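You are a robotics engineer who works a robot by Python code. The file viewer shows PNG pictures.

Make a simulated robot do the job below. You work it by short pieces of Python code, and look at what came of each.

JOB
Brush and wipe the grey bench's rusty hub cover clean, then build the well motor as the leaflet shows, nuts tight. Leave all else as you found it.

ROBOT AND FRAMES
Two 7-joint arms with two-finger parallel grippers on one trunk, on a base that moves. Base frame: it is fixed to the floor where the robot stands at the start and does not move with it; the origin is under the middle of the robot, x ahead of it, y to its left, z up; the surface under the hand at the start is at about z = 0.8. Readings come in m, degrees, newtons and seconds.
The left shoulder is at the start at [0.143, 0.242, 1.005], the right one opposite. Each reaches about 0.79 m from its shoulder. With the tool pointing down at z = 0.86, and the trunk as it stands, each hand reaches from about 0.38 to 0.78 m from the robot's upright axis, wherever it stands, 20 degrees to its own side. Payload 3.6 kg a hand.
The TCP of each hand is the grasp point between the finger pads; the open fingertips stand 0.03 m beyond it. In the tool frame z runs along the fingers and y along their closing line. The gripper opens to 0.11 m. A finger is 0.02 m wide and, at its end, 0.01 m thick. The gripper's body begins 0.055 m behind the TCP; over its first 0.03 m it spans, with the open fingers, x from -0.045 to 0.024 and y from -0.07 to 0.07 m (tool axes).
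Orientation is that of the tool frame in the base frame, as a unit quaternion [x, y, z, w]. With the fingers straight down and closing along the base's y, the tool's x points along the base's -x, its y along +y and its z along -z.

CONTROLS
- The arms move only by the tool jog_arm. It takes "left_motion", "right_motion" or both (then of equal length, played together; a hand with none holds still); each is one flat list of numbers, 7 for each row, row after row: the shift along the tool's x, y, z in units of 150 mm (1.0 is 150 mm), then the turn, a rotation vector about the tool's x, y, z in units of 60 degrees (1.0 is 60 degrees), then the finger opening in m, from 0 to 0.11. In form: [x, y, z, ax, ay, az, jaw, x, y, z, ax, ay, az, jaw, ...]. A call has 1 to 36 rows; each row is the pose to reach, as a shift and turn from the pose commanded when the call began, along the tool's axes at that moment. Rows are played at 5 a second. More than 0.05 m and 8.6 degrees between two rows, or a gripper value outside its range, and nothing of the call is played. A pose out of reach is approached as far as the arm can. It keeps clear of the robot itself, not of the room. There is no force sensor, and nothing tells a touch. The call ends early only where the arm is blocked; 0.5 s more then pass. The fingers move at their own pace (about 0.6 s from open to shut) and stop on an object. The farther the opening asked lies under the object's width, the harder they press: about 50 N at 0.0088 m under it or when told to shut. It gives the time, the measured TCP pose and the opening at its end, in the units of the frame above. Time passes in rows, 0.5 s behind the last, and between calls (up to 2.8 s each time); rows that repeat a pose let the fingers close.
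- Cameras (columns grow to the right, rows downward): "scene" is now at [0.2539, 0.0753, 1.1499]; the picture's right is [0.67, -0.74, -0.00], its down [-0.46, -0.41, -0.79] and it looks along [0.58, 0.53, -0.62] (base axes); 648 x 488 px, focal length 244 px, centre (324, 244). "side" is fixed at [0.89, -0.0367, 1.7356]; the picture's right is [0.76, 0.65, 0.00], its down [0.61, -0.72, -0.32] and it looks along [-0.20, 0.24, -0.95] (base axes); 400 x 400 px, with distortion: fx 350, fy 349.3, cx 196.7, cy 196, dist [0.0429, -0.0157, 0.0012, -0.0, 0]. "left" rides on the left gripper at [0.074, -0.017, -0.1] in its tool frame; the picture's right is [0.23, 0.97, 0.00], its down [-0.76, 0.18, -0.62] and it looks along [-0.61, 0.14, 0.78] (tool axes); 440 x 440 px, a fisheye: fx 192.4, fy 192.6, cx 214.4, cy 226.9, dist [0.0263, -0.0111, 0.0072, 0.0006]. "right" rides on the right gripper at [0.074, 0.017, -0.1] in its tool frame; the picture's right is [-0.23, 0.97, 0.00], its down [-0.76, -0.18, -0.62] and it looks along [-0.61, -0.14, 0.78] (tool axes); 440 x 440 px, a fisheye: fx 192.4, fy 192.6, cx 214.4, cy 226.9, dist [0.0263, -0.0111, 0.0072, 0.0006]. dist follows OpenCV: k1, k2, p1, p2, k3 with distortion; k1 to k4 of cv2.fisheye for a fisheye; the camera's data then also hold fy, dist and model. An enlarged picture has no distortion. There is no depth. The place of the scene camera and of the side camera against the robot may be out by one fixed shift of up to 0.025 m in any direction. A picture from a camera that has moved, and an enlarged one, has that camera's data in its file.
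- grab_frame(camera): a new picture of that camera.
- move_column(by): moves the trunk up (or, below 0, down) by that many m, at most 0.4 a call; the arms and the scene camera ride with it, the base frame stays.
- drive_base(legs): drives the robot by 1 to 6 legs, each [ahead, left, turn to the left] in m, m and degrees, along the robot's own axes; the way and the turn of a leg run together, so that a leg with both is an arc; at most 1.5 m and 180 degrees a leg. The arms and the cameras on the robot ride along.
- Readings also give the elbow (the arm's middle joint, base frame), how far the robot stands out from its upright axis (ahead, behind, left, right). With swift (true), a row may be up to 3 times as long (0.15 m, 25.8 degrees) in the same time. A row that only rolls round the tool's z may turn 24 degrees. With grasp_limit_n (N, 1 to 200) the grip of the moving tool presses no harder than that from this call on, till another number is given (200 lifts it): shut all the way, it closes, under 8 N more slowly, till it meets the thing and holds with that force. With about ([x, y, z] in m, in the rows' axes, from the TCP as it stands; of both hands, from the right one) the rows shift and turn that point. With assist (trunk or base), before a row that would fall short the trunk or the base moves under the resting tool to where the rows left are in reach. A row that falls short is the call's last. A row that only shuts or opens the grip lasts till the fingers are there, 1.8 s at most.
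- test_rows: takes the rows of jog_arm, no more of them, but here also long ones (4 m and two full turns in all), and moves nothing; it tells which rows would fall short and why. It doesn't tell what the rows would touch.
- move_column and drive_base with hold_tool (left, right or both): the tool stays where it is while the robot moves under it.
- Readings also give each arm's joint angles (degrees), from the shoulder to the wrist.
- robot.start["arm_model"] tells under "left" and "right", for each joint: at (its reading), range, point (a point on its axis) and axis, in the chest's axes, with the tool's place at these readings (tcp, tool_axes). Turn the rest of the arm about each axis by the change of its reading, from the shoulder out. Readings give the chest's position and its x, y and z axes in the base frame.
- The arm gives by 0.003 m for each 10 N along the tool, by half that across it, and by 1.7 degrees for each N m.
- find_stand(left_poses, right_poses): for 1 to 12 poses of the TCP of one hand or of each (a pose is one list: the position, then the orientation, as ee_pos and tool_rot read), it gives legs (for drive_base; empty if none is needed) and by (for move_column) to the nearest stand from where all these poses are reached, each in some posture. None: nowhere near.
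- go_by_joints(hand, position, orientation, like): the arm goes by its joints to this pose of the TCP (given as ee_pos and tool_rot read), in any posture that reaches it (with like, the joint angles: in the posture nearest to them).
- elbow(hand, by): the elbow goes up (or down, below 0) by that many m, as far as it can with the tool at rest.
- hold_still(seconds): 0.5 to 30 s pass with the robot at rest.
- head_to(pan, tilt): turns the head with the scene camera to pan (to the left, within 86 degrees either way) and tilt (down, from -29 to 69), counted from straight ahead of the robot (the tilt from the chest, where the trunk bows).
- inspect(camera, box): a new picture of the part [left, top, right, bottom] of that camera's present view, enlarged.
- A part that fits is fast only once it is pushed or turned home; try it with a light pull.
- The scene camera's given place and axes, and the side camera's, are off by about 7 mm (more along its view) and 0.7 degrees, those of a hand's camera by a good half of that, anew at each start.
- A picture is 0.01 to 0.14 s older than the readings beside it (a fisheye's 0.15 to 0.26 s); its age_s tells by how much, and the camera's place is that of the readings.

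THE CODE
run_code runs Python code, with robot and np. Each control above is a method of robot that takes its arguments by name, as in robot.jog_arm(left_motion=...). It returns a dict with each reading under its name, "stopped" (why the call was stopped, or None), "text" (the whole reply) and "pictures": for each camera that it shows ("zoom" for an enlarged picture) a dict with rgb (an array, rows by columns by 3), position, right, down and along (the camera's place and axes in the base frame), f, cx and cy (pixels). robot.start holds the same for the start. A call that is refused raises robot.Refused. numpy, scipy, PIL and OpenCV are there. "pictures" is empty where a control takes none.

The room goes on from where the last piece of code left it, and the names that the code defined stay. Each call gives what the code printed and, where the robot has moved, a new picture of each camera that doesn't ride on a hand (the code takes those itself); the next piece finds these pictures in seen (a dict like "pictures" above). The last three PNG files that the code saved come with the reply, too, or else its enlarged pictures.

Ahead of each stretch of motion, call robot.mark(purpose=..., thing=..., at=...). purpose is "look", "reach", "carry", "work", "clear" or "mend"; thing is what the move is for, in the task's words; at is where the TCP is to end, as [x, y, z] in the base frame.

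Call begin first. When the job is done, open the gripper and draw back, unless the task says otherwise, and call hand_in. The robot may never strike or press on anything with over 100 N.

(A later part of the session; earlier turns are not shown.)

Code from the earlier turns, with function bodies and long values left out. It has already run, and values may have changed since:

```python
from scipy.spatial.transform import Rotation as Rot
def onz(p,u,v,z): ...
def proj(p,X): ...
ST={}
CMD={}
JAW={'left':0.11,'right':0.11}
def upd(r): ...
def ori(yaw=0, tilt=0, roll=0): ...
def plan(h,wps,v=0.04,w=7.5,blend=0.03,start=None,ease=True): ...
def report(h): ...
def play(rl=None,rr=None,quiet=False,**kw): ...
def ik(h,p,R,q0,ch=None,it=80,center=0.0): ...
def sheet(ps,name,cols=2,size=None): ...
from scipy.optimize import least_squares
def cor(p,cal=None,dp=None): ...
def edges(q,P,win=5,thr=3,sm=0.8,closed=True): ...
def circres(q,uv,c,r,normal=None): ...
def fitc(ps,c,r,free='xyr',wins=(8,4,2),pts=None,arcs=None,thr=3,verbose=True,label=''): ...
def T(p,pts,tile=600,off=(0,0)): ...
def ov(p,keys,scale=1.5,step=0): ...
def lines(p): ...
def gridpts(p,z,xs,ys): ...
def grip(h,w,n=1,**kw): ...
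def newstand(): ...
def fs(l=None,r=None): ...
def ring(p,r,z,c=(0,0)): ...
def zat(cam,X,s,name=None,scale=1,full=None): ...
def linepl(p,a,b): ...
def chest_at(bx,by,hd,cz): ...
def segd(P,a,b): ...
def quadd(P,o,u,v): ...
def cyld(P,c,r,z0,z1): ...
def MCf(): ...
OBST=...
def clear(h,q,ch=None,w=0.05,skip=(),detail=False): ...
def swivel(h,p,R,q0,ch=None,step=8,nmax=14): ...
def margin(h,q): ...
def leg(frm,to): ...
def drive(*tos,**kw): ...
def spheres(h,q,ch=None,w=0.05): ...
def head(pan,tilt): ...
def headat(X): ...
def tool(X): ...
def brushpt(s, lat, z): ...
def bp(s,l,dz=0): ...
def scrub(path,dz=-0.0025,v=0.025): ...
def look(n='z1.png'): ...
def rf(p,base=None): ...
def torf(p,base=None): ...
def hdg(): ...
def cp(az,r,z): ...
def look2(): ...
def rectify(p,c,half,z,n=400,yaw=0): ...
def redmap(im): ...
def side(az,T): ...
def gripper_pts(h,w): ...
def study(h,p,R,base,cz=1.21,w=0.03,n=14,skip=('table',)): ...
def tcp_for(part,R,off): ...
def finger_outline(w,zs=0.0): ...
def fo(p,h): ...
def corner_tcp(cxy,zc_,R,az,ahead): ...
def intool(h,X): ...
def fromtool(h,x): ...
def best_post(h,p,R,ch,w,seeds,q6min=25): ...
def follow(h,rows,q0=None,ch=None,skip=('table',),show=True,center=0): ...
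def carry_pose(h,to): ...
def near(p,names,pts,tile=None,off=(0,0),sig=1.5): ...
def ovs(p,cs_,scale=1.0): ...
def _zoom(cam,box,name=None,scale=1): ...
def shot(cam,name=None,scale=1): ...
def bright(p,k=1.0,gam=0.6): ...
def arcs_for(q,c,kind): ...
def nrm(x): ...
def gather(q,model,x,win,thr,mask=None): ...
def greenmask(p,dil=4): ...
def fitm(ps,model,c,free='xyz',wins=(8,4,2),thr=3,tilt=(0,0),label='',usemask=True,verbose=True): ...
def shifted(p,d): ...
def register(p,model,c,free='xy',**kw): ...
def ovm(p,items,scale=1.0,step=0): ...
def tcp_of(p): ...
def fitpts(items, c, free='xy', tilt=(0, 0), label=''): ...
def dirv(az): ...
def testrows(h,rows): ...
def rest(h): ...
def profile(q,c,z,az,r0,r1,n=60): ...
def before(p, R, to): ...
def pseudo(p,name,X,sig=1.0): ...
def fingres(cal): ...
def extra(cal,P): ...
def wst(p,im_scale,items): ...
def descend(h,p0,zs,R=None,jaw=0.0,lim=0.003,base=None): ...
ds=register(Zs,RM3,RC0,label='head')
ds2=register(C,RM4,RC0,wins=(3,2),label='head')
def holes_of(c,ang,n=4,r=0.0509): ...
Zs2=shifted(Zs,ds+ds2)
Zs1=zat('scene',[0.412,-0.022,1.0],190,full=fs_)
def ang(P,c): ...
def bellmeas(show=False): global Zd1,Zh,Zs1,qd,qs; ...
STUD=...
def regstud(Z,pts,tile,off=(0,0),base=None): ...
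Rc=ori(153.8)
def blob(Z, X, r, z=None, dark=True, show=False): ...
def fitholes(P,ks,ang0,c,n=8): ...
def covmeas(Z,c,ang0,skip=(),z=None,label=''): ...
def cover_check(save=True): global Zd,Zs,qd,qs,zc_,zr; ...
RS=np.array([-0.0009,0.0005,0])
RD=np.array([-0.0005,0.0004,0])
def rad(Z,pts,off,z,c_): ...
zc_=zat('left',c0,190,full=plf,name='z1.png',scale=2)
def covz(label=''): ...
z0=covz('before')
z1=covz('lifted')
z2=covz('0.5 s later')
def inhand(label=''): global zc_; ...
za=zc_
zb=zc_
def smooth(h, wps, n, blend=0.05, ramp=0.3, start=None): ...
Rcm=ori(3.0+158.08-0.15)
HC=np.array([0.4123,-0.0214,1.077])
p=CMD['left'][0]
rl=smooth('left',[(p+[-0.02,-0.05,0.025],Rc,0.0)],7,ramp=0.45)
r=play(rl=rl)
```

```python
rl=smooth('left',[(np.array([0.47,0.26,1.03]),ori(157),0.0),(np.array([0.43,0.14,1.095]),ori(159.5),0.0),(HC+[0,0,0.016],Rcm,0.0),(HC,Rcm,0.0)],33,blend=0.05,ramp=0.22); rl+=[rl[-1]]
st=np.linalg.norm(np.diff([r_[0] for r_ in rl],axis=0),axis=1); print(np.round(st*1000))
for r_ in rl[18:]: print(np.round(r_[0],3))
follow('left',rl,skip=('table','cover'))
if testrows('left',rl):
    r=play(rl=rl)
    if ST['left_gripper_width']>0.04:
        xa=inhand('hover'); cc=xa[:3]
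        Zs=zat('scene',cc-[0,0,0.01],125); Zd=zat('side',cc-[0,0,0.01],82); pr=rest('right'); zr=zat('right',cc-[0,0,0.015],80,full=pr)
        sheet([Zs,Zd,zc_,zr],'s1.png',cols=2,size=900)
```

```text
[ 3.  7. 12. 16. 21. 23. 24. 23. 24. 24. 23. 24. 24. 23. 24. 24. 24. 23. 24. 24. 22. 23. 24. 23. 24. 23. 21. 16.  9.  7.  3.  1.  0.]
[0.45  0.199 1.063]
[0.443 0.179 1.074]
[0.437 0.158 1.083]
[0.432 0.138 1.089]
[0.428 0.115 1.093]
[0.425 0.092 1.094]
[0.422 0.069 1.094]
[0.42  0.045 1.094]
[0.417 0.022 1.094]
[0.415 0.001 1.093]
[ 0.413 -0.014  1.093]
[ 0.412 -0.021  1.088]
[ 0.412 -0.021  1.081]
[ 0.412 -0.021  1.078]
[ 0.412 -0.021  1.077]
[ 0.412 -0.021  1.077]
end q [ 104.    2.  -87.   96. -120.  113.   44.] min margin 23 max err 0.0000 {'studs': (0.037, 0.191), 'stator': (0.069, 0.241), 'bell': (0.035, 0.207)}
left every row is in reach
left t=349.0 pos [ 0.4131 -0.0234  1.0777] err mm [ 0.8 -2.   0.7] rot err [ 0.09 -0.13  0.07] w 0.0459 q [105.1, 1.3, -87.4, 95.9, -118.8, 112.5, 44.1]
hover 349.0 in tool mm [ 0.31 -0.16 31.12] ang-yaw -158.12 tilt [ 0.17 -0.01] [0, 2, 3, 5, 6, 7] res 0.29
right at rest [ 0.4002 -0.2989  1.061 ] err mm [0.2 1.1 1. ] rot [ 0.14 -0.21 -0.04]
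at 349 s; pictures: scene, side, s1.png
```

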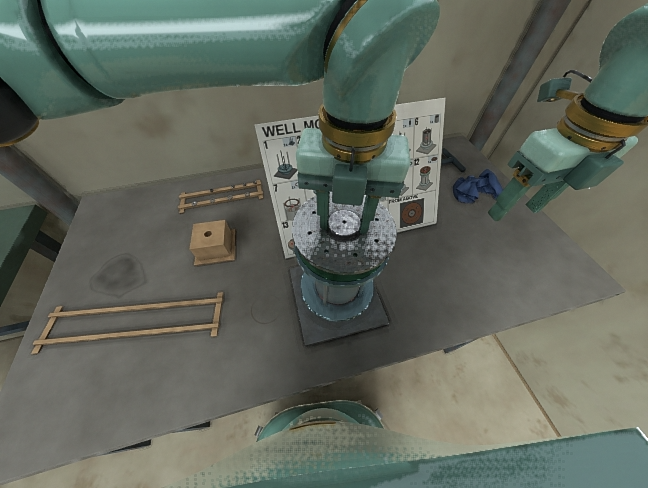

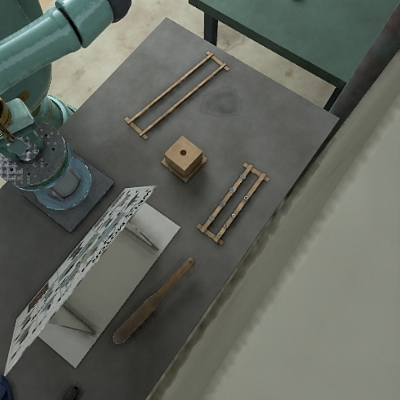

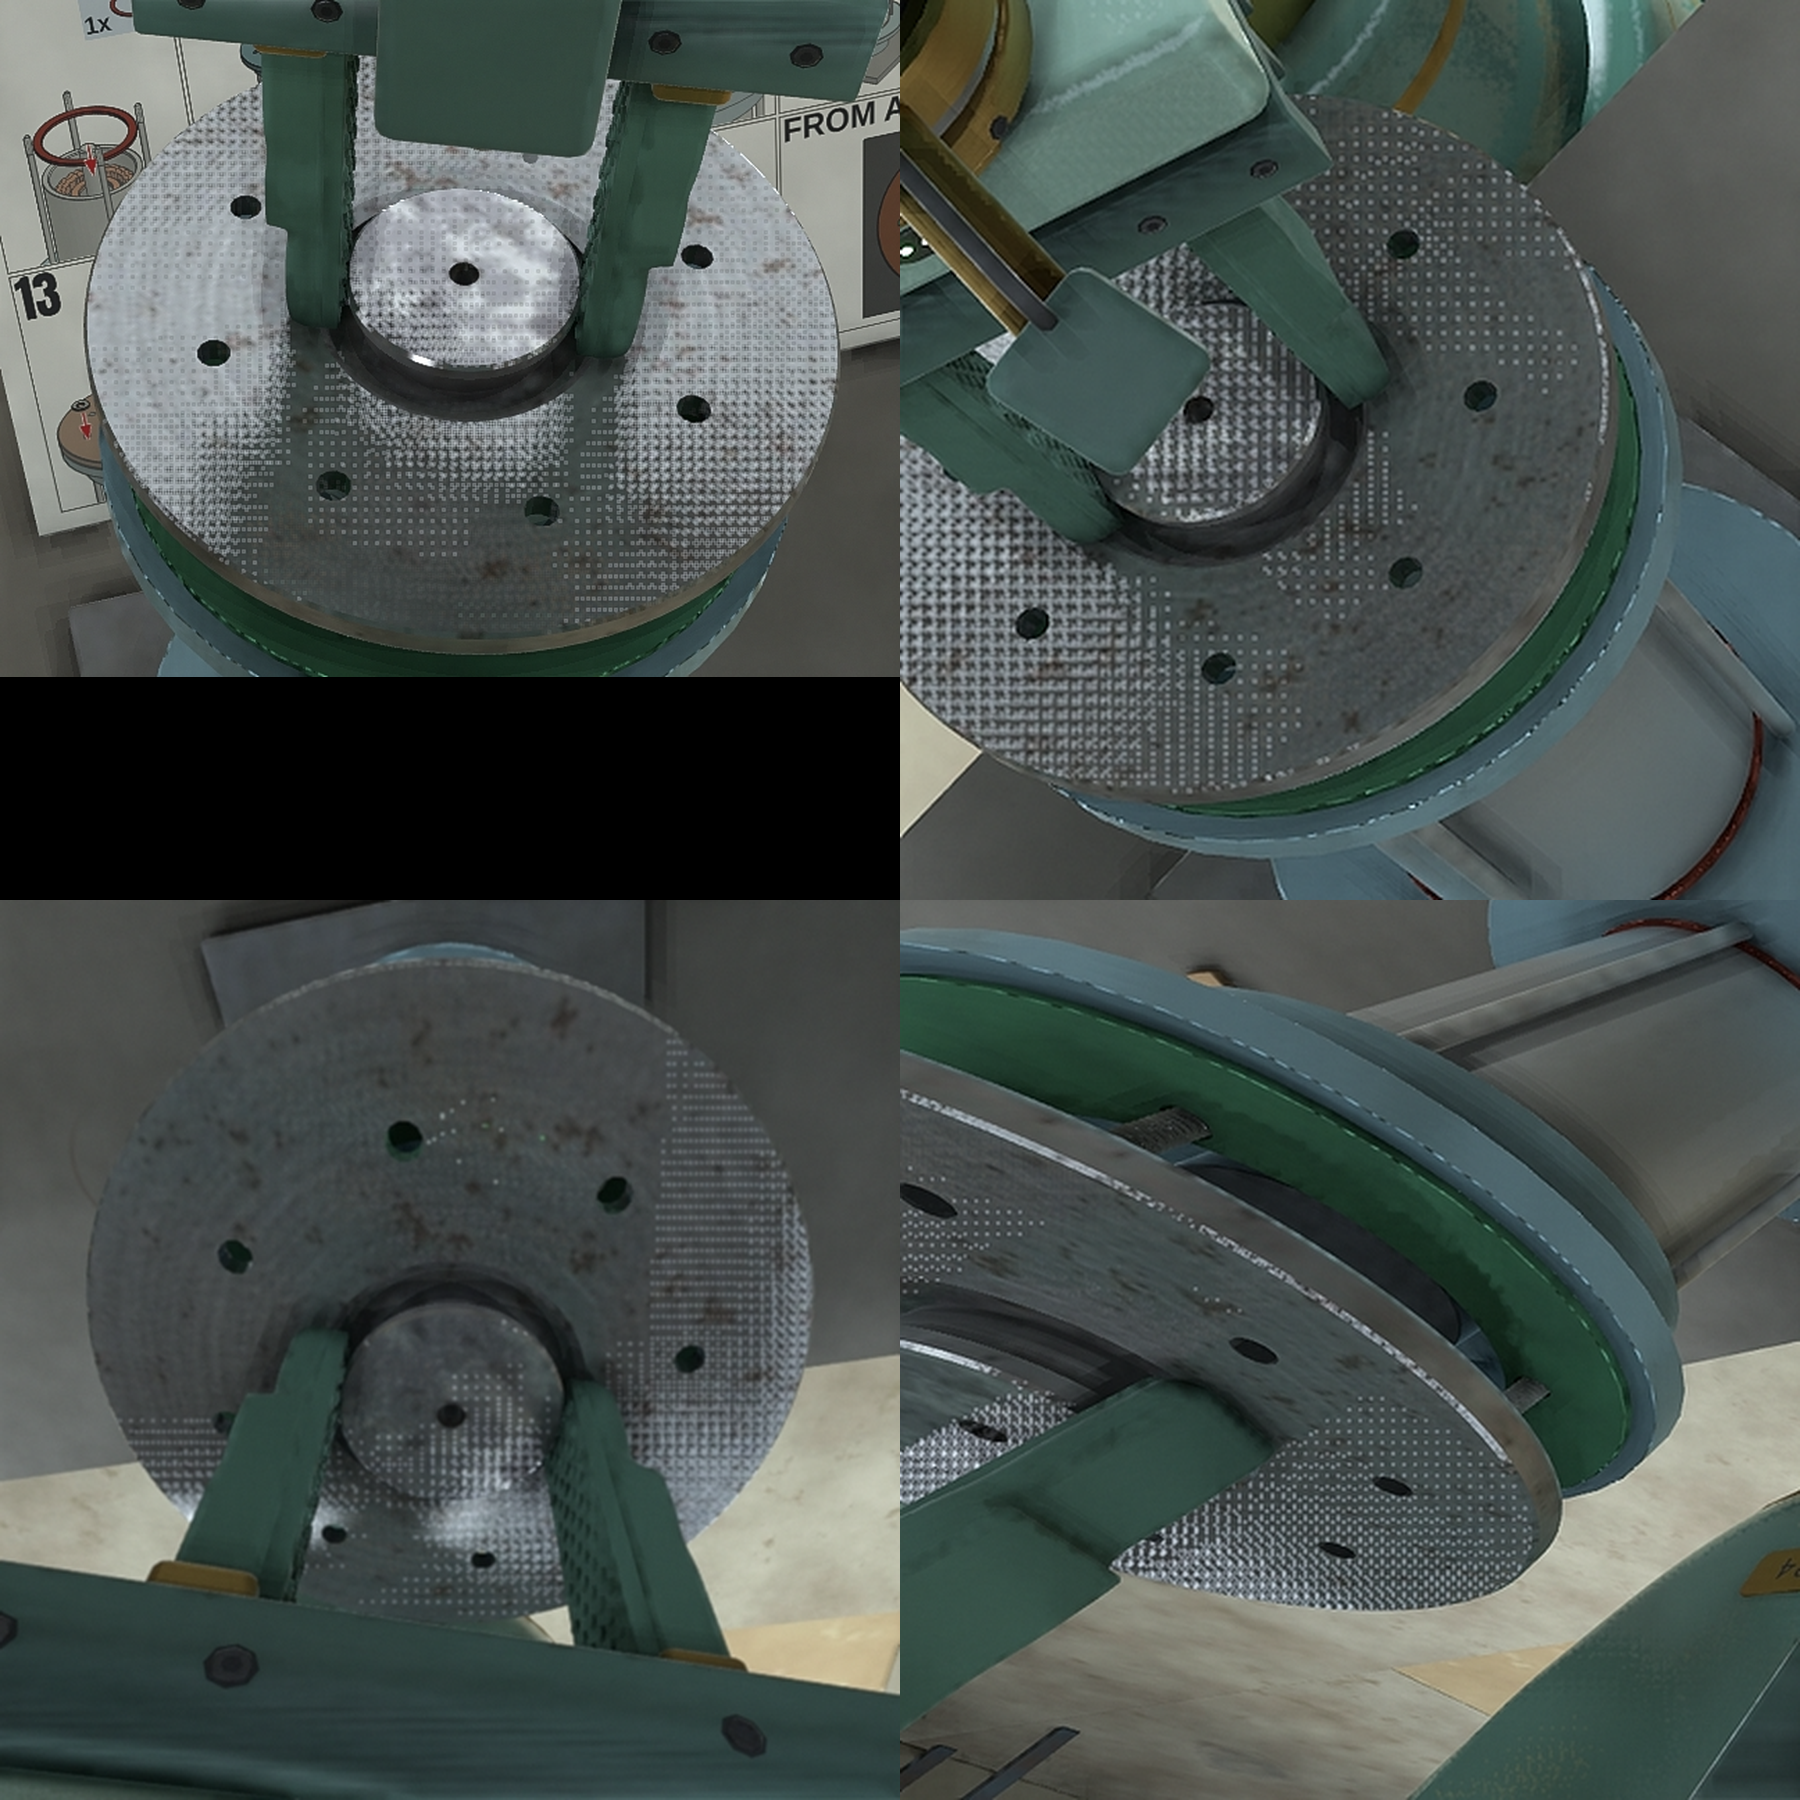

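```python
def extholes(items,c,ang0,r=0.05085,n=8,label=''):
    obs=[]
    for q,pts in items:
        for u,v in pts:
            X=onz(q,u,v,c[2]); k=np.round((np.degrees(np.arctan2(X[1]-c[1],X[0]-c[0]))-ang0-45)/(360/n)); obs.append((q,k,np.array([u,v])))
    def f(x): return np.concatenate([proj(q,x[:3]+r*dirv(x[3]+45+360/n*k))[0]-o for q,k,o in obs])
    s=least_squares(f,np.r_[c,ang0],x_scale=[.001]*3+[1]); print(label,np.round(s.x,4),'res',np.round(np.abs(s.fun).max(),2))
    for q,_ in items:
        ob=[o for o in obs if o[0] is q]
        g=lambda y:np.concatenate([proj(q,np.r_[y[:2],s.x[2]]+r*dirv(y[2]+45+360/n*k))[0]-o for _,k,o in ob])
        print('  ',q['cam'],np.round(least_squares(g,s.x[[0,1,3]],x_scale=[.001,.001,1]).x,4))
    return s.x
qs=shifted(Zs,RS); qd=shifted(Zd,RD)
xe=extholes([(qs,T(Zs,[(245,206),(213,352),(333,486),(541,511),(694,408),(696,256)],900)),(qd,T(Zd,[(1403,244),(1480,396),(1405,572),(1218,667),(1031,623)],900,(900,0)))],cc,3.0)
print('hand',xa)
# head camera against the motor base
Zb=zat('scene',[0.4123,-0.0217,0.86],100)
fitm([shifted(Zb,RS)],[(0,0.0745,'near')],[0.4123,-0.0217,0.8606],'xy',label='base now',wins=(4,2))
fitm([shifted(Zs2 if False else Zs1,ds+ds2)],[(0,0.0745,'near')],[0.4123,-0.0217,0.8606],'xy',label='base at bell time',wins=(4,2))
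print(Zs['position'],Zs['along'],Zs1['position'],Zs1['along'])
```

```text
[ 0.4138 -0.0225  1.0473  2.954 ] res 0.95
   scene [ 0.4138 -0.0225  2.9481]
   side [ 0.4137 -0.0226  2.998 ]
hand [ 0.4145 -0.0219  1.0464  2.8795  0.1694 -0.0091]
base now c [ 0.4115 -0.021   0.8606]  n [[43]] med 0.42 inl 0.86
base at bell time c [ 0.411  -0.021   0.8606]  n [[36]] med 0.59 inl 0.72
[0.1982 0.0555 1.3269] [ 0.5513 -0.1101 -0.827 ] [0.1953 0.0563 1.3304] [ 0.5525 -0.1106 -0.8262]
at 349 s; pictures: 850_zoom.png
```

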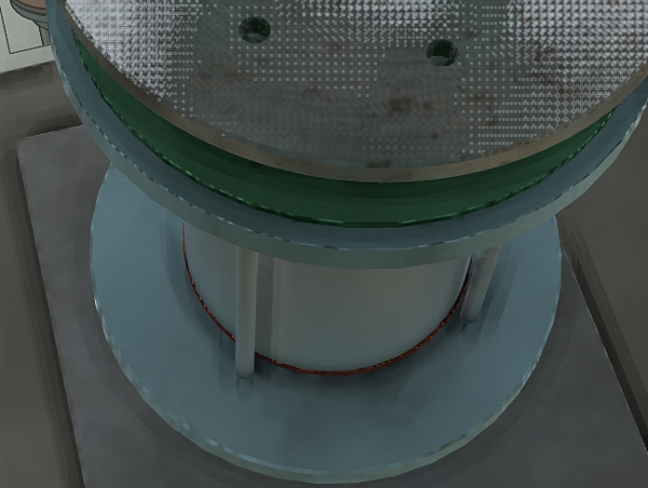

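```python
p=CMD['left'][0]+[-0.0015,0.0011,0]
r=play(rl=[(p+[0,0,z],Rcm,0.0) for z in (-0.002,-0.0055,-0.0075,-0.0075)])
xa=inhand('hover'); cc=xa[:3]
Zs=zat('scene',cc-[0,0,0.003],110); Zd=zat('side',cc-[0,0,0.003],70)
sheet([Zs,Zd],'s1.png',cols=2,size=950)
qs=shifted(Zs,RS); qd=shifted(Zd,RD)
def autopts(q,c,ang0,ks):
    out=[]
    for k in ks:
        b=blob(q,holes_of(c,ang0,8)[k],0.0036)
        if b is not None and 0.0055<b[1]<0.0078: out.append(tuple(proj(q,b[0])[0]))
    return out
c_=np.array([0.4123,-0.0214,1.0398])
ps_=autopts(qs,c_,3.0,range(8)); pd_=autopts(qd,c_,3.0,range(8))
print(np.round(np.array(ps_)*950/648),np.round(np.array(pd_)*950/400+[950,0]))
xe=extholes([(qs,ps_),(qd,pd_)],c_,3.0)
```

```text
left t=350.1 pos [ 0.4119 -0.0204  1.0695] err mm [ 1.1 -0.1  0. ] rot err [ 0.09 -0.13  0.07] w 0.0459 q [104.2, 1.6, -87.9, 96.9, -119.4, 111.7, 45.1]
hover 350.1 in tool mm [ 0.28 -0.2  31.24] ang-yaw -158.09 tilt [ 0.03 -0.06] [0, 2, 3, 5, 6, 7] res 0.32
[[188. 403.]
 [328. 561.]
 [573. 592.]
 [752. 471.]
 [758. 288.]] [[1689.  429.]
 [1593.  247.]
 [1073.  501.]
 [1144.  704.]
 [1370.  762.]
 [1598.  645.]]
 [ 0.4121 -0.0203  1.0383  2.8692] res 8.75
   scene [ 0.4121 -0.0206  2.8967]
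   side [ 0.4121 -0.0196  2.2102]
at 350 s; pictures: scene, side, s1.png
```

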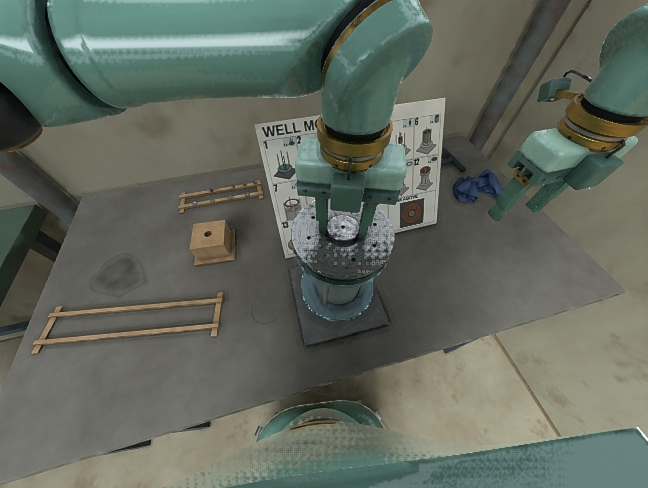

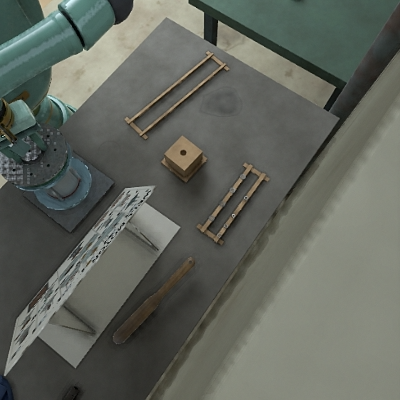

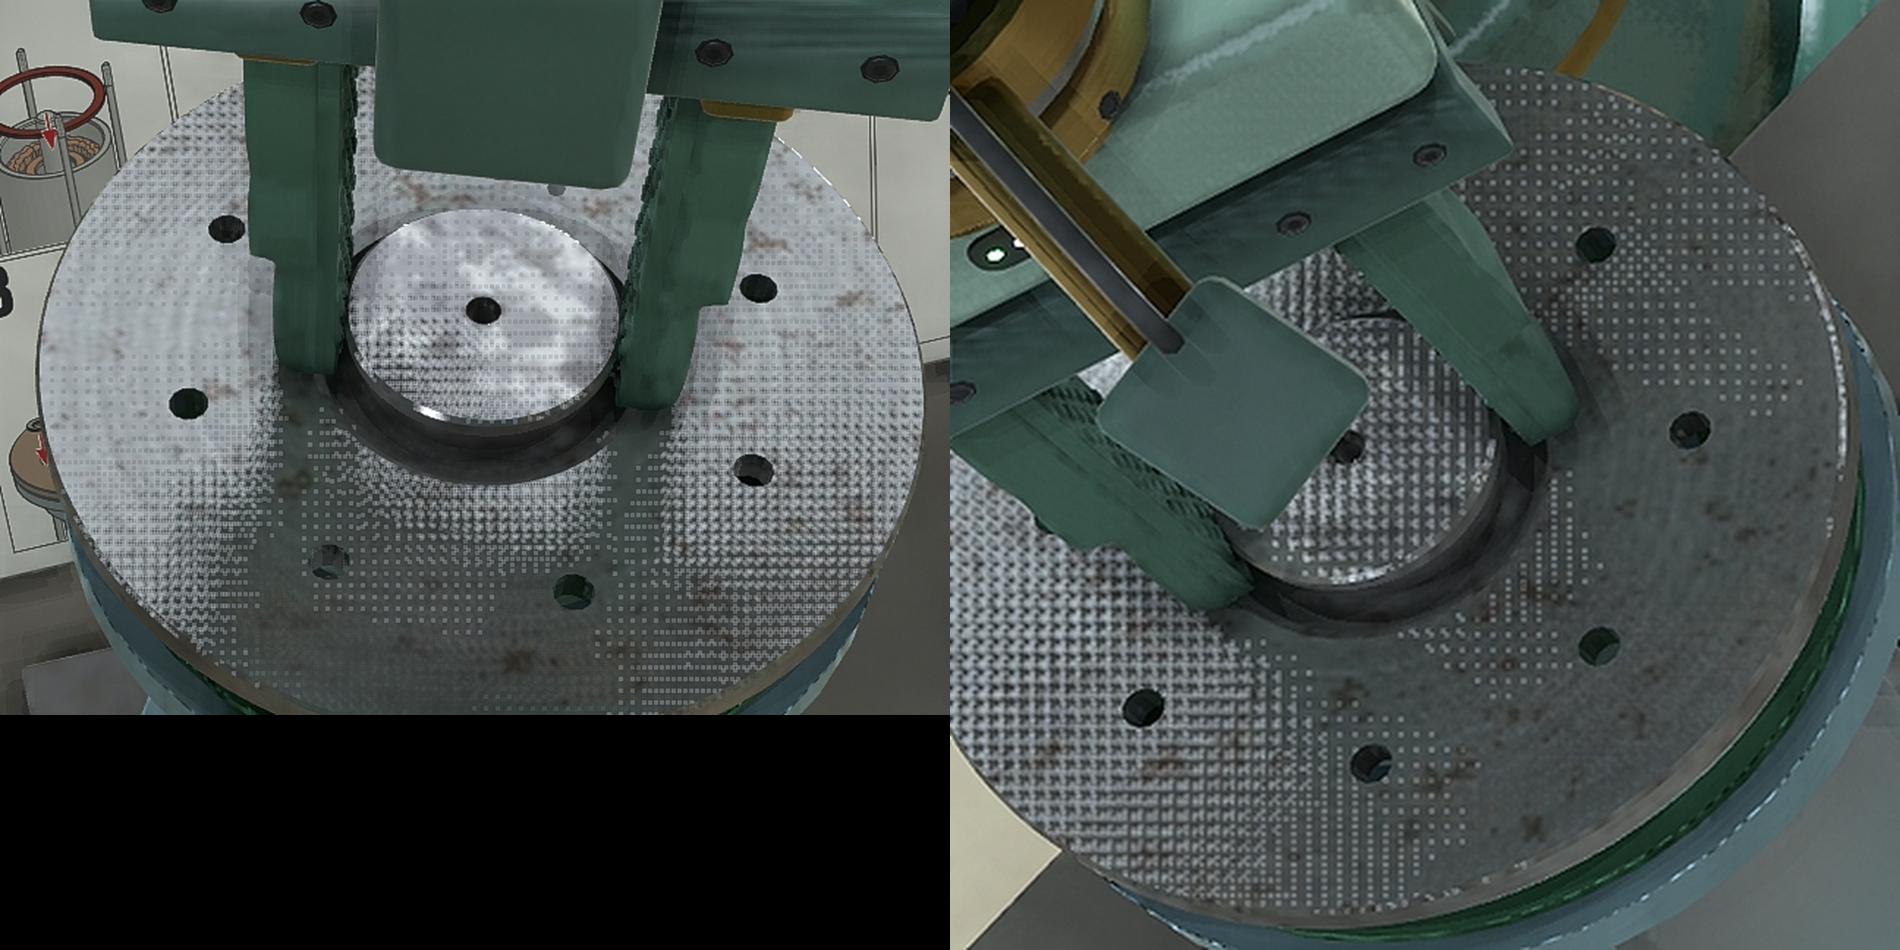

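```python
xe=extholes([(qs,T(Zs,[(226,228),(188,403),(330,562),(573,591),(753,470),(758,287)],950)),(qd,T(Zd,[(1595,244),(1690,429),(1599,646),(1371,763),(1143,707)],950,(950,0)))],c_,3.0)
SC=np.mean(list(STUD.values()),0); print(SC,(SC-xe[:3])*1000)
```

```text
[ 0.412  -0.0205  1.0385  3.0285] res 1.2
   scene [ 0.412  -0.0206  2.9775]
   side [ 0.412  -0.0205  3.0808]
[ 0.4123 -0.0214  1.0303] [ 0.2225 -0.8641 -8.2447]
at 350 s; pictures: none, as the robot has not moved
```

```python
p=CMD['left'][0]+[0.0002,-0.0006,0]
ok=descend('left',p,[(-0.0015,-0.004,-0.007),(-0.011,-0.015,-0.018),(-0.021,-0.024)],R=Rcm,jaw=0.0,lim=0.0028,base=0)
xa=inhand('down'); cc=xa[:3]
Zs=zat('scene',[0.4123,-0.0214,1.02],110); Zd=zat('side',[0.4123,-0.0214,1.02],70); pr=rest('right'); zr=zat('right',[0.4123,-0.0214,1.015],80,full=pr)
sheet([Zs,Zd,zc_,zr],'s1.png',cols=2,size=900)
```

```text
left t=351.0 pos [ 0.4112 -0.0225  1.0626] err mm [ 0.2 -1.6  0.1] rot err [ 0.09 -0.13  0.07] w 0.0459 q [103.5, 1.5, -88.4, 97.0, -119.8, 111.2, 45.5]
left t=351.9 pos [ 0.412  -0.0217  1.0511] err mm [ 1.  -0.8 -0.4] rot err [-0.02 -0.11  0.07] w 0.0459 q [102.3, 1.5, -89.2, 97.1, -120.6, 110.1, 46.1]
left t=352.5 pos [ 0.4119 -0.0215  1.0509] err mm [ 0.9 -0.6  5.4] rot err [-0.02 -0.11  0.07] w 0.0459 q [102.1, 1.6, -89.2, 97.1, -120.6, 109.9, 46.1]
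resistance
down 352.5 in tool mm [ 0.28 -0.2  31.23] ang-yaw -158.19 tilt [ 0.05 -0.11] [3, 5, 7] res 0.00
right at rest [ 0.3994 -0.2989  1.0612] err mm [-0.6  1.1  1.2] rot [ 0.14 -0.26 -0.05]
at 353 s; pictures: scene, side, s1.png
```

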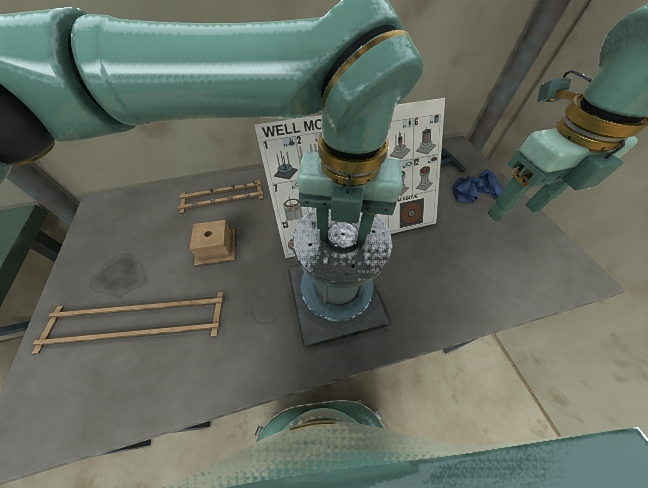

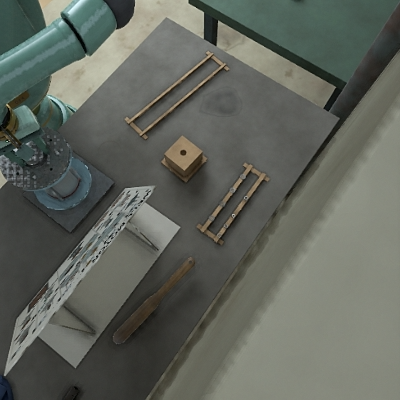

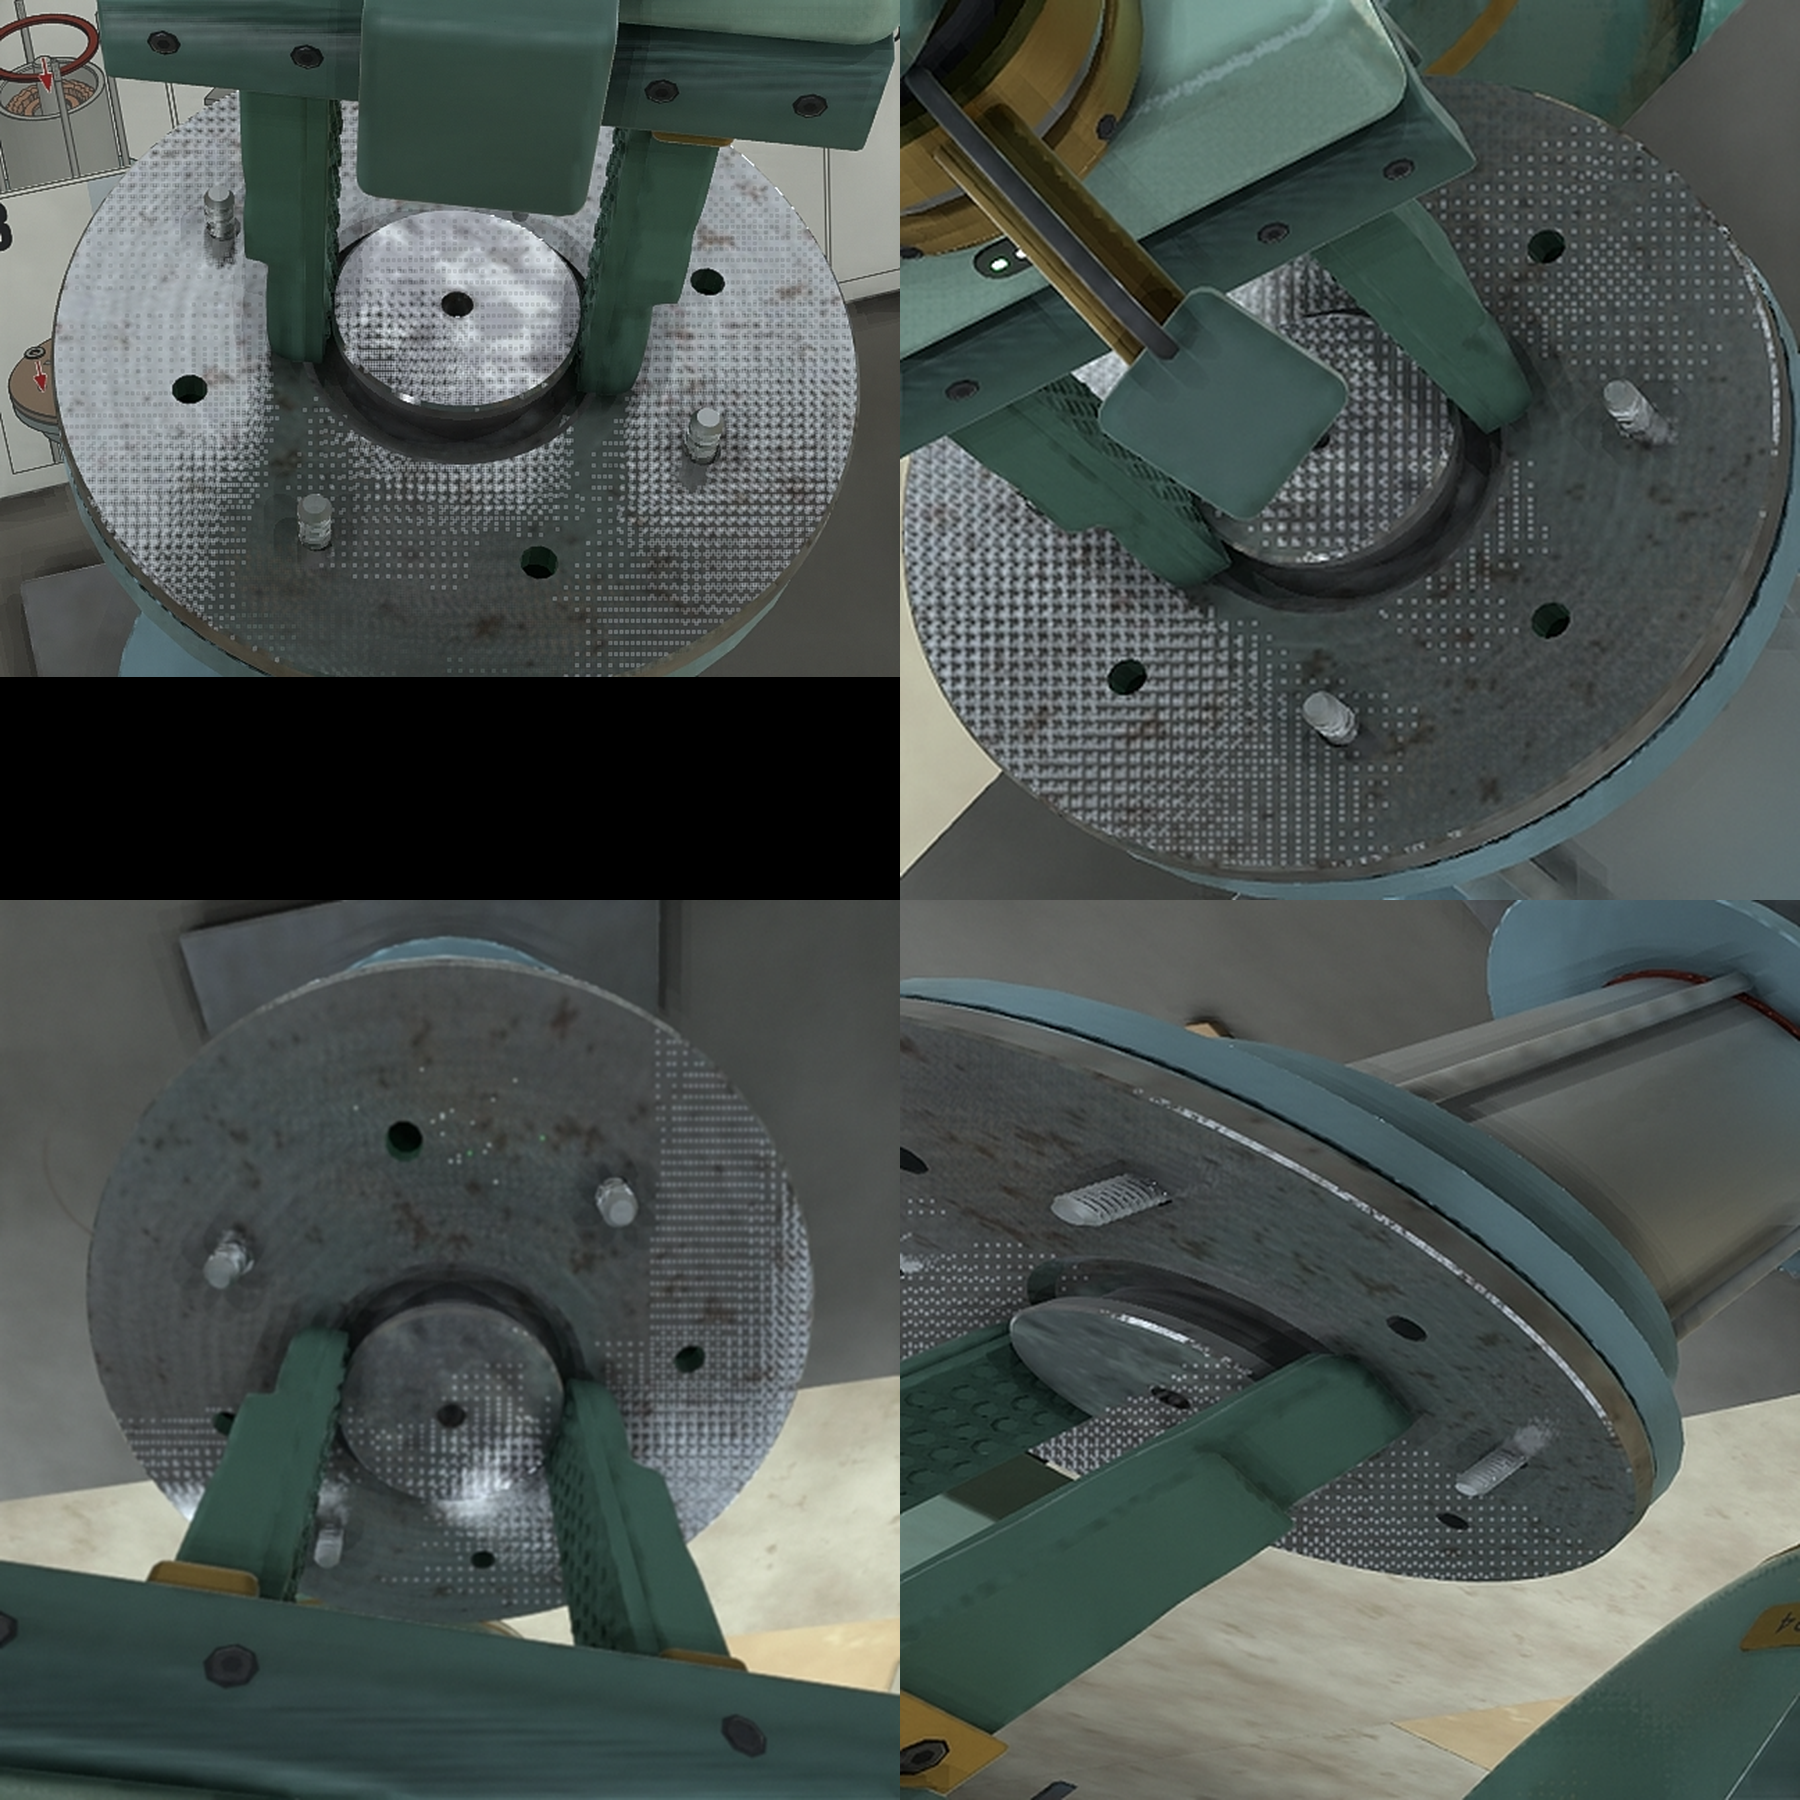

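```python
print(robot.start['arm_model']['left']['range'])
a=zat('side',[0.79,0.27,0.81],45); b=zat('side',[0.795,0.18,0.81],45); c=zat('scene',[0.79,0.22,0.81],70); d=zat('right',[0.80,-0.44,0.81],70)
sheet([a,b,c,bright(d)],'s1.png',cols=2,size=900)
```

```text
[[-66.0, 170.0], [-23.0, 147.0], [-147.0, 147.0], [2.0, 144.0], [-164.0, 164.0], [-164.0, 164.0], [-172.0, 172.0]]
at 353 s; pictures: s1.png
```

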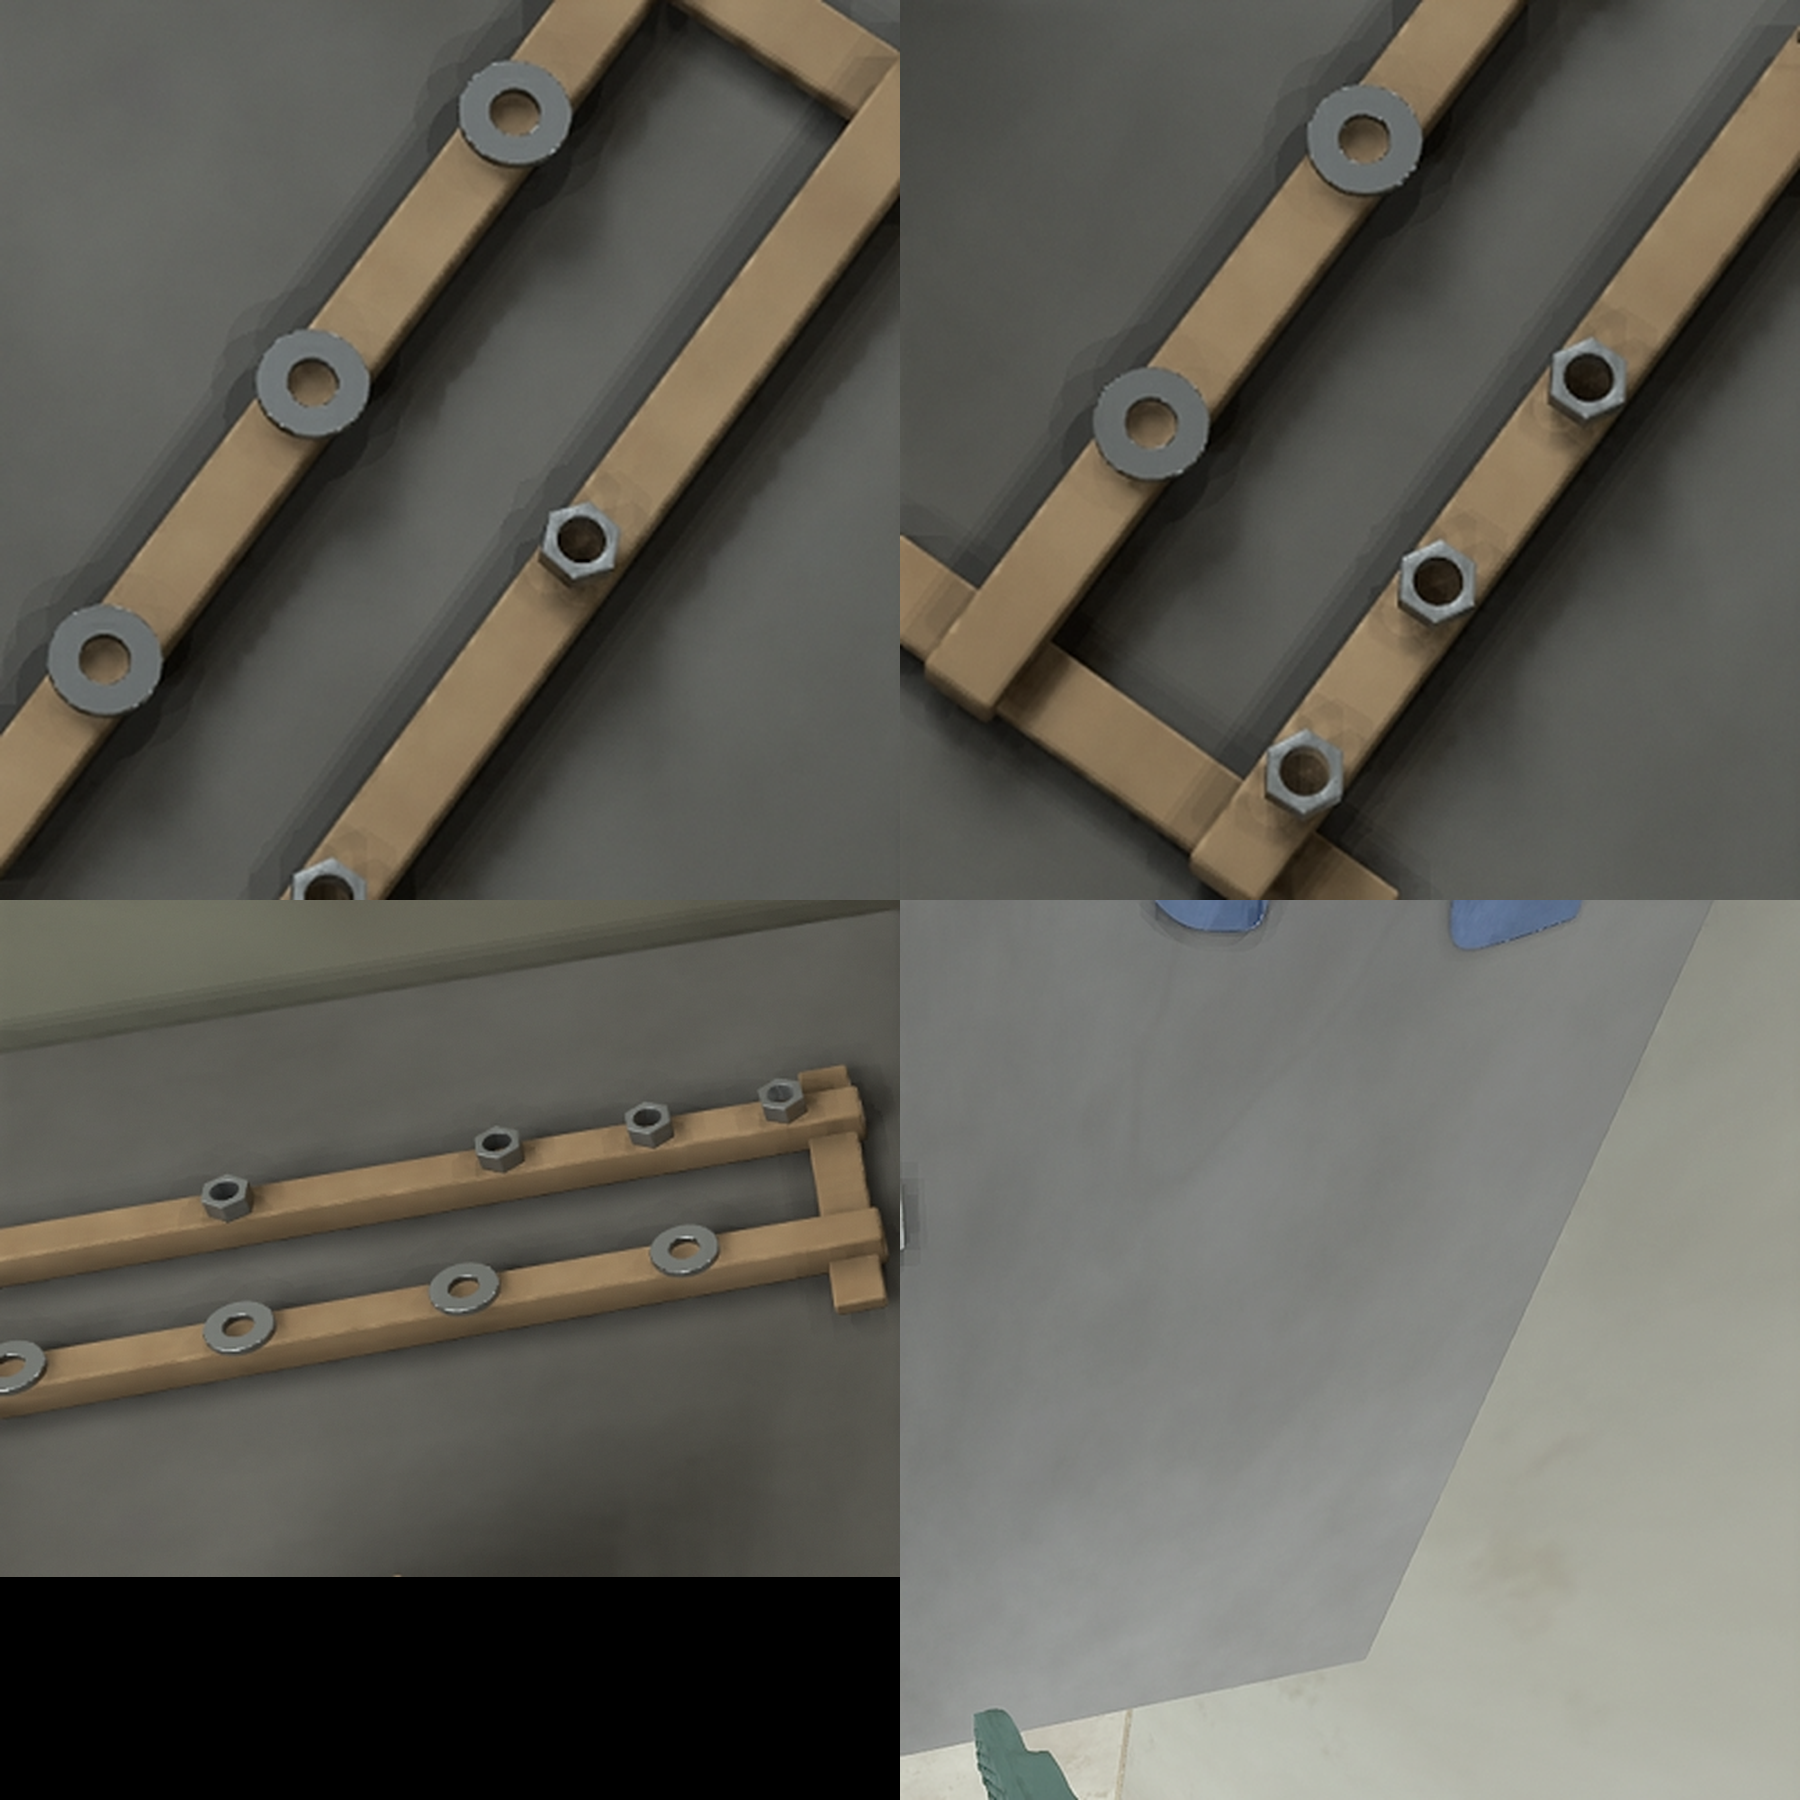

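```python
qa=shifted(a,RD); qb=shifted(b,RD)
ZW=0.8105; ZN=0.814
WS=np.array([onz(qa,*T(a,[(515,112)],900)[0],ZW),onz(qa,*T(a,[(313,382)],900)[0],ZW),onz(qb,*T(b,[(1364,139)],900,(900,0))[0],ZW),onz(qb,*T(b,[(1151,422)],900,(900,0))[0],ZW)])
NS=np.array([onz(qa,*T(a,[(581,539)],900)[0],ZN)]+[onz(qb,*T(b,[uv],900,(900,0))[0],ZN) for uv in ((1589,377),(1437,581),(1304,771))])
print(WS,NS)
for Z_,q_,c_,vs,off in ((a,qa,NS[0],[(586,502),(619,525),(614,563),(577,578),(542,553),(547,515)],0),(b,qb,NS[1],[(1593,337),(1627,362),(1623,400),(1585,416),(1549,393),(1554,354)],900),(b,qb,NS[2],[(1441,541),(1475,565),(1472,603),(1433,621),(1398,597),(1403,558)],900),(b,qb,NS[3],[(1307,730),(1342,754),(1340,795),(1300,812),(1266,789),(1269,748)],900)):
    V=np.array([onz(q_,u,v,ZN) for u,v in T(Z_,vs,900,(off,0))])-c_; print(np.round(np.degrees(np.arctan2(V[:,1],V[:,0]))%60,1),np.round(np.linalg.norm(V,axis=1).mean(),4))
OBST['cover']=lambda P:np.minimum(cyld(P,SC[:2],0.075,1.012,1.02),cyld(P,SC[:2],0.0235,1.02,1.029))
qL=np.array(ST['left_joint angles']); qR=np.array(ST['right_joint angles'])
def evalstand(bx,by,hd,cz,verbose=False):
    ch=chest_at(bx,by,hd,cz); out={}
    q=np.array([78,54,-95,55,-110,80,0.])
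    mn=99; el=[]; cl=9
    for X,yw in ((NS[0],183.5),(NS[3],183.5),(WS[0],93.5+180),(WS[3],93.5+180)):
        q,e,m=ik('left',X*[1,1,0]+[0,0,0.838],ori(yw),q,ch,center=0.03)
        if e>0.001: return None
        mn=min(mn,margin('left',np.r_[q[:6],0])); el.append(q[3]); cl=min(cl,clear('left',q,ch,0.02,('table',))[0])
        if verbose: print(np.round(q),clear('left',q,ch,0.02,('table',),True))
    out['far']=(round(mn),round(min(el)),round(cl,3))
    for h,q in (('left',qL),('right',np.array([86,25,-75,118,-142,130,53.]))):
        mn=99; el=[]
        for k in ('FL','FR','NL','NR'):
            q,e,m=ik(h,STUD[k]+[0,0,0.03],ori(160+hd),q,ch,center=0.03)
            mn=min(mn,margin(h,np.r_[q[:6],0]) if e<0.001 else -1); el.append(q[3])
            if verbose: print(h,k,np.round(q))
        out[h]=(round(mn),round(max(el)))
    out['d']=round(float(min(np.hypot(*(STUD[k][:2]-ch[0][:2])) for k in STUD)),3)
    return out
for hd in (-20,-35,-50):
  for bx in (0.06,0.10,0.13):
    for by in (0.08,0.13,0.18):
      for cz in (1.13,1.21):
        o=evalstand(bx,by,hd,cz)
        if o: print(bx,by,hd,cz,o)
```

```text
[[0.7638 0.3162 0.8105]
 [0.7668 0.2662 0.8105]
 [0.7696 0.216  0.8105]
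 [0.7724 0.1661 0.8105]] [[0.8098 0.2705 0.814 ]
 [0.8145 0.2081 0.814 ]
 [0.8162 0.1728 0.814 ]
 [0.8187 0.1411 0.814 ]]
[0.  0.6 1.3 1.7 0.1 2.2] 0.0057
[2.4 1.7 4.1 2.3 1.9 4.9] 0.0056
[2.8 2.8 6.5 2.8 2.3 4.5] 0.0056
[4.5 4.  5.3 3.2 5.2 5.7] 0.0056
0.1 0.08 -20 1.13 {'far': (44, 50, 0.054), 'left': (14, 130), 'right': (17, 127), 'd': 0.205}
0.1 0.13 -20 1.13 {'far': (39, 41, 0.054), 'left': (21, 120), 'right': (14, 130), 'd': 0.22}
0.1 0.18 -20 1.13 {'far': (20, 22, 0.054), 'left': (13, 109), 'right': (12, 132), 'd': 0.245}
0.13 0.08 -20 1.13 {'far': (41, 64, 0.054), 'left': (12, 132), 'right': (11, 133), 'd': 0.175}
0.13 0.08 -20 1.21 {'far': (32, 34, 0.054), 'left': (11, 133), 'right': (11, 133), 'd': 0.207}
0.13 0.13 -20 1.13 {'far': (42, 57, 0.054), 'left': (18, 122), 'right': (8, 136), 'd': 0.193}
0.13 0.18 -20 1.13 {'far': (41, 47, 0.054), 'left': (11, 111), 'right': (6, 138), 'd': 0.221}
0.06 0.08 -35 1.13 {'far': (43, 57, 0.054), 'left': (4, 140), 'right': (5, 105), 'd': 0.251}
0.06 0.08 -35 1.21 {'far': (13, 15, 0.05), 'left': (4, 140), 'right': (5, 104), 'd': 0.28}
0.06 0.13 -35 1.13 {'far': (43, 52, 0.054), 'left': (13, 131), 'right': (13, 107), 'd': 0.26}
0.06 0.18 -35 1.13 {'far': (42, 44, 0.054), 'left': (23, 121), 'right': (20, 109), 'd': 0.278}
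0.1 0.08 -35 1.13 {'far': (40, 73, 0.054), 'left': (2, 142), 'right': (8, 114), 'd': 0.211}
0.1 0.08 -35 1.21 {'far': (44, 52, 0.054), 'left': (1, 143), 'right': (9, 114), 'd': 0.24}
0.1 0.13 -35 1.13 {'far': (39, 70, 0.054), 'left': (11, 133), 'right': (16, 117), 'd': 0.222}
0.1 0.13 -35 1.21 {'far': (44, 46, 0.054), 'left': (11, 133), 'right': (17, 116), 'd': 0.253}
0.1 0.18 -35 1.13 {'far': (40, 64, 0.054), 'left': (21, 123), 'right': (24, 118), 'd': 0.243}
0.1 0.18 -35 1.21 {'far': (32, 34, 0.054), 'left': (22, 122), 'right': (25, 117), 'd': 0.275}
0.13 0.08 -35 1.13 {'far': (38, 83, 0.054), 'left': (1, 143), 'right': (10, 120), 'd': 0.181}
0.13 0.08 -35 1.21 {'far': (40, 65, 0.054), 'left': (-1, 144), 'right': (12, 120), 'd': 0.211}
0.13 0.13 -35 1.13 {'far': (37, 80, 0.054), 'left': (10, 134), 'right': (18, 123), 'd': 0.194}
0.13 0.13 -35 1.21 {'far': (40, 60, 0.054), 'left': (9, 135), 'right': (20, 123), 'd': 0.226}
0.13 0.18 -35 1.13 {'far': (37, 74, 0.054), 'left': (20, 124), 'right': (19, 125), 'd': 0.218}
0.13 0.18 -35 1.21 {'far': (40, 52, 0.054), 'left': (20, 124), 'right': (20, 124), 'd': 0.25}
0.06 0.08 -50 1.13 {'far': (42, 71, 0.054), 'left': (-1, 144), 'right': (-1, 90), 'd': 0.264}
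0.06 0.08 -50 1.21 {'far': (51, 53, 0.054), 'left': (-1, 144), 'right': (-1, 89), 'd': 0.286}
0.06 0.13 -50 1.13 {'far': (45, 70, 0.054), 'left': (0, 144), 'right': (-1, 92), 'd': 0.27}
0.06 0.13 -50 1.21 {'far': (48, 50, 0.054), 'left': (0, 144), 'right': (-1, 91), 'd': 0.296}
0.06 0.18 -50 1.13 {'far': (42, 67, 0.054), 'left': (9, 135), 'right': (1, 92), 'd': 0.285}
0.06 0.18 -50 1.21 {'far': (41, 43, 0.054), 'left': (10, 134), 'right': (1, 91), 'd': 0.314}
0.1 0.08 -50 1.13 {'far': (36, 84, 0.054), 'left': (-1, 144), 'right': (-1, 100), 'd': 0.224}
0.1 0.08 -50 1.21 {'far': (49, 70, 0.054), 'left': (-1, 144), 'right': (-1, 101), 'd': 0.247}
0.1 0.13 -50 1.13 {'far': (39, 84, 0.054), 'left': (-1, 144), 'right': (-1, 102), 'd': 0.231}
0.1 0.13 -50 1.21 {'far': (46, 67, 0.054), 'left': (-1, 144), 'right': (0, 102), 'd': 0.258}
0.1 0.18 -50 1.13 {'far': (41, 81, 0.054), 'left': (8, 136), 'right': (7, 103), 'd': 0.248}
0.1 0.18 -50 1.21 {'far': (43, 63, 0.054), 'left': (8, 136), 'right': (7, 102), 'd': 0.278}
0.13 0.08 -50 1.13 {'far': (31, 93, 0.054), 'left': (-1, 144), 'right': (-1, 108), 'd': 0.194}
0.13 0.08 -50 1.21 {'far': (45, 80, 0.054), 'left': (-1, 144), 'right': (-1, 108), 'd': 0.217}
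0.13 0.13 -50 1.13 {'far': (35, 93, 0.054), 'left': (-1, 144), 'right': (3, 110), 'd': 0.202}
0.13 0.13 -50 1.21 {'far': (44, 78, 0.054), 'left': (-1, 144), 'right': (4, 110), 'd': 0.23}
0.13 0.18 -50 1.13 {'far': (36, 90, 0.054), 'left': (8, 136), 'right': (10, 110), 'd': 0.222}
0.13 0.18 -50 1.21 {'far': (41, 74, 0.054), 'left': (7, 137), 'right': (11, 110), 'd': 0.252}
at 353 s; pictures: none, as the robot has not moved
```

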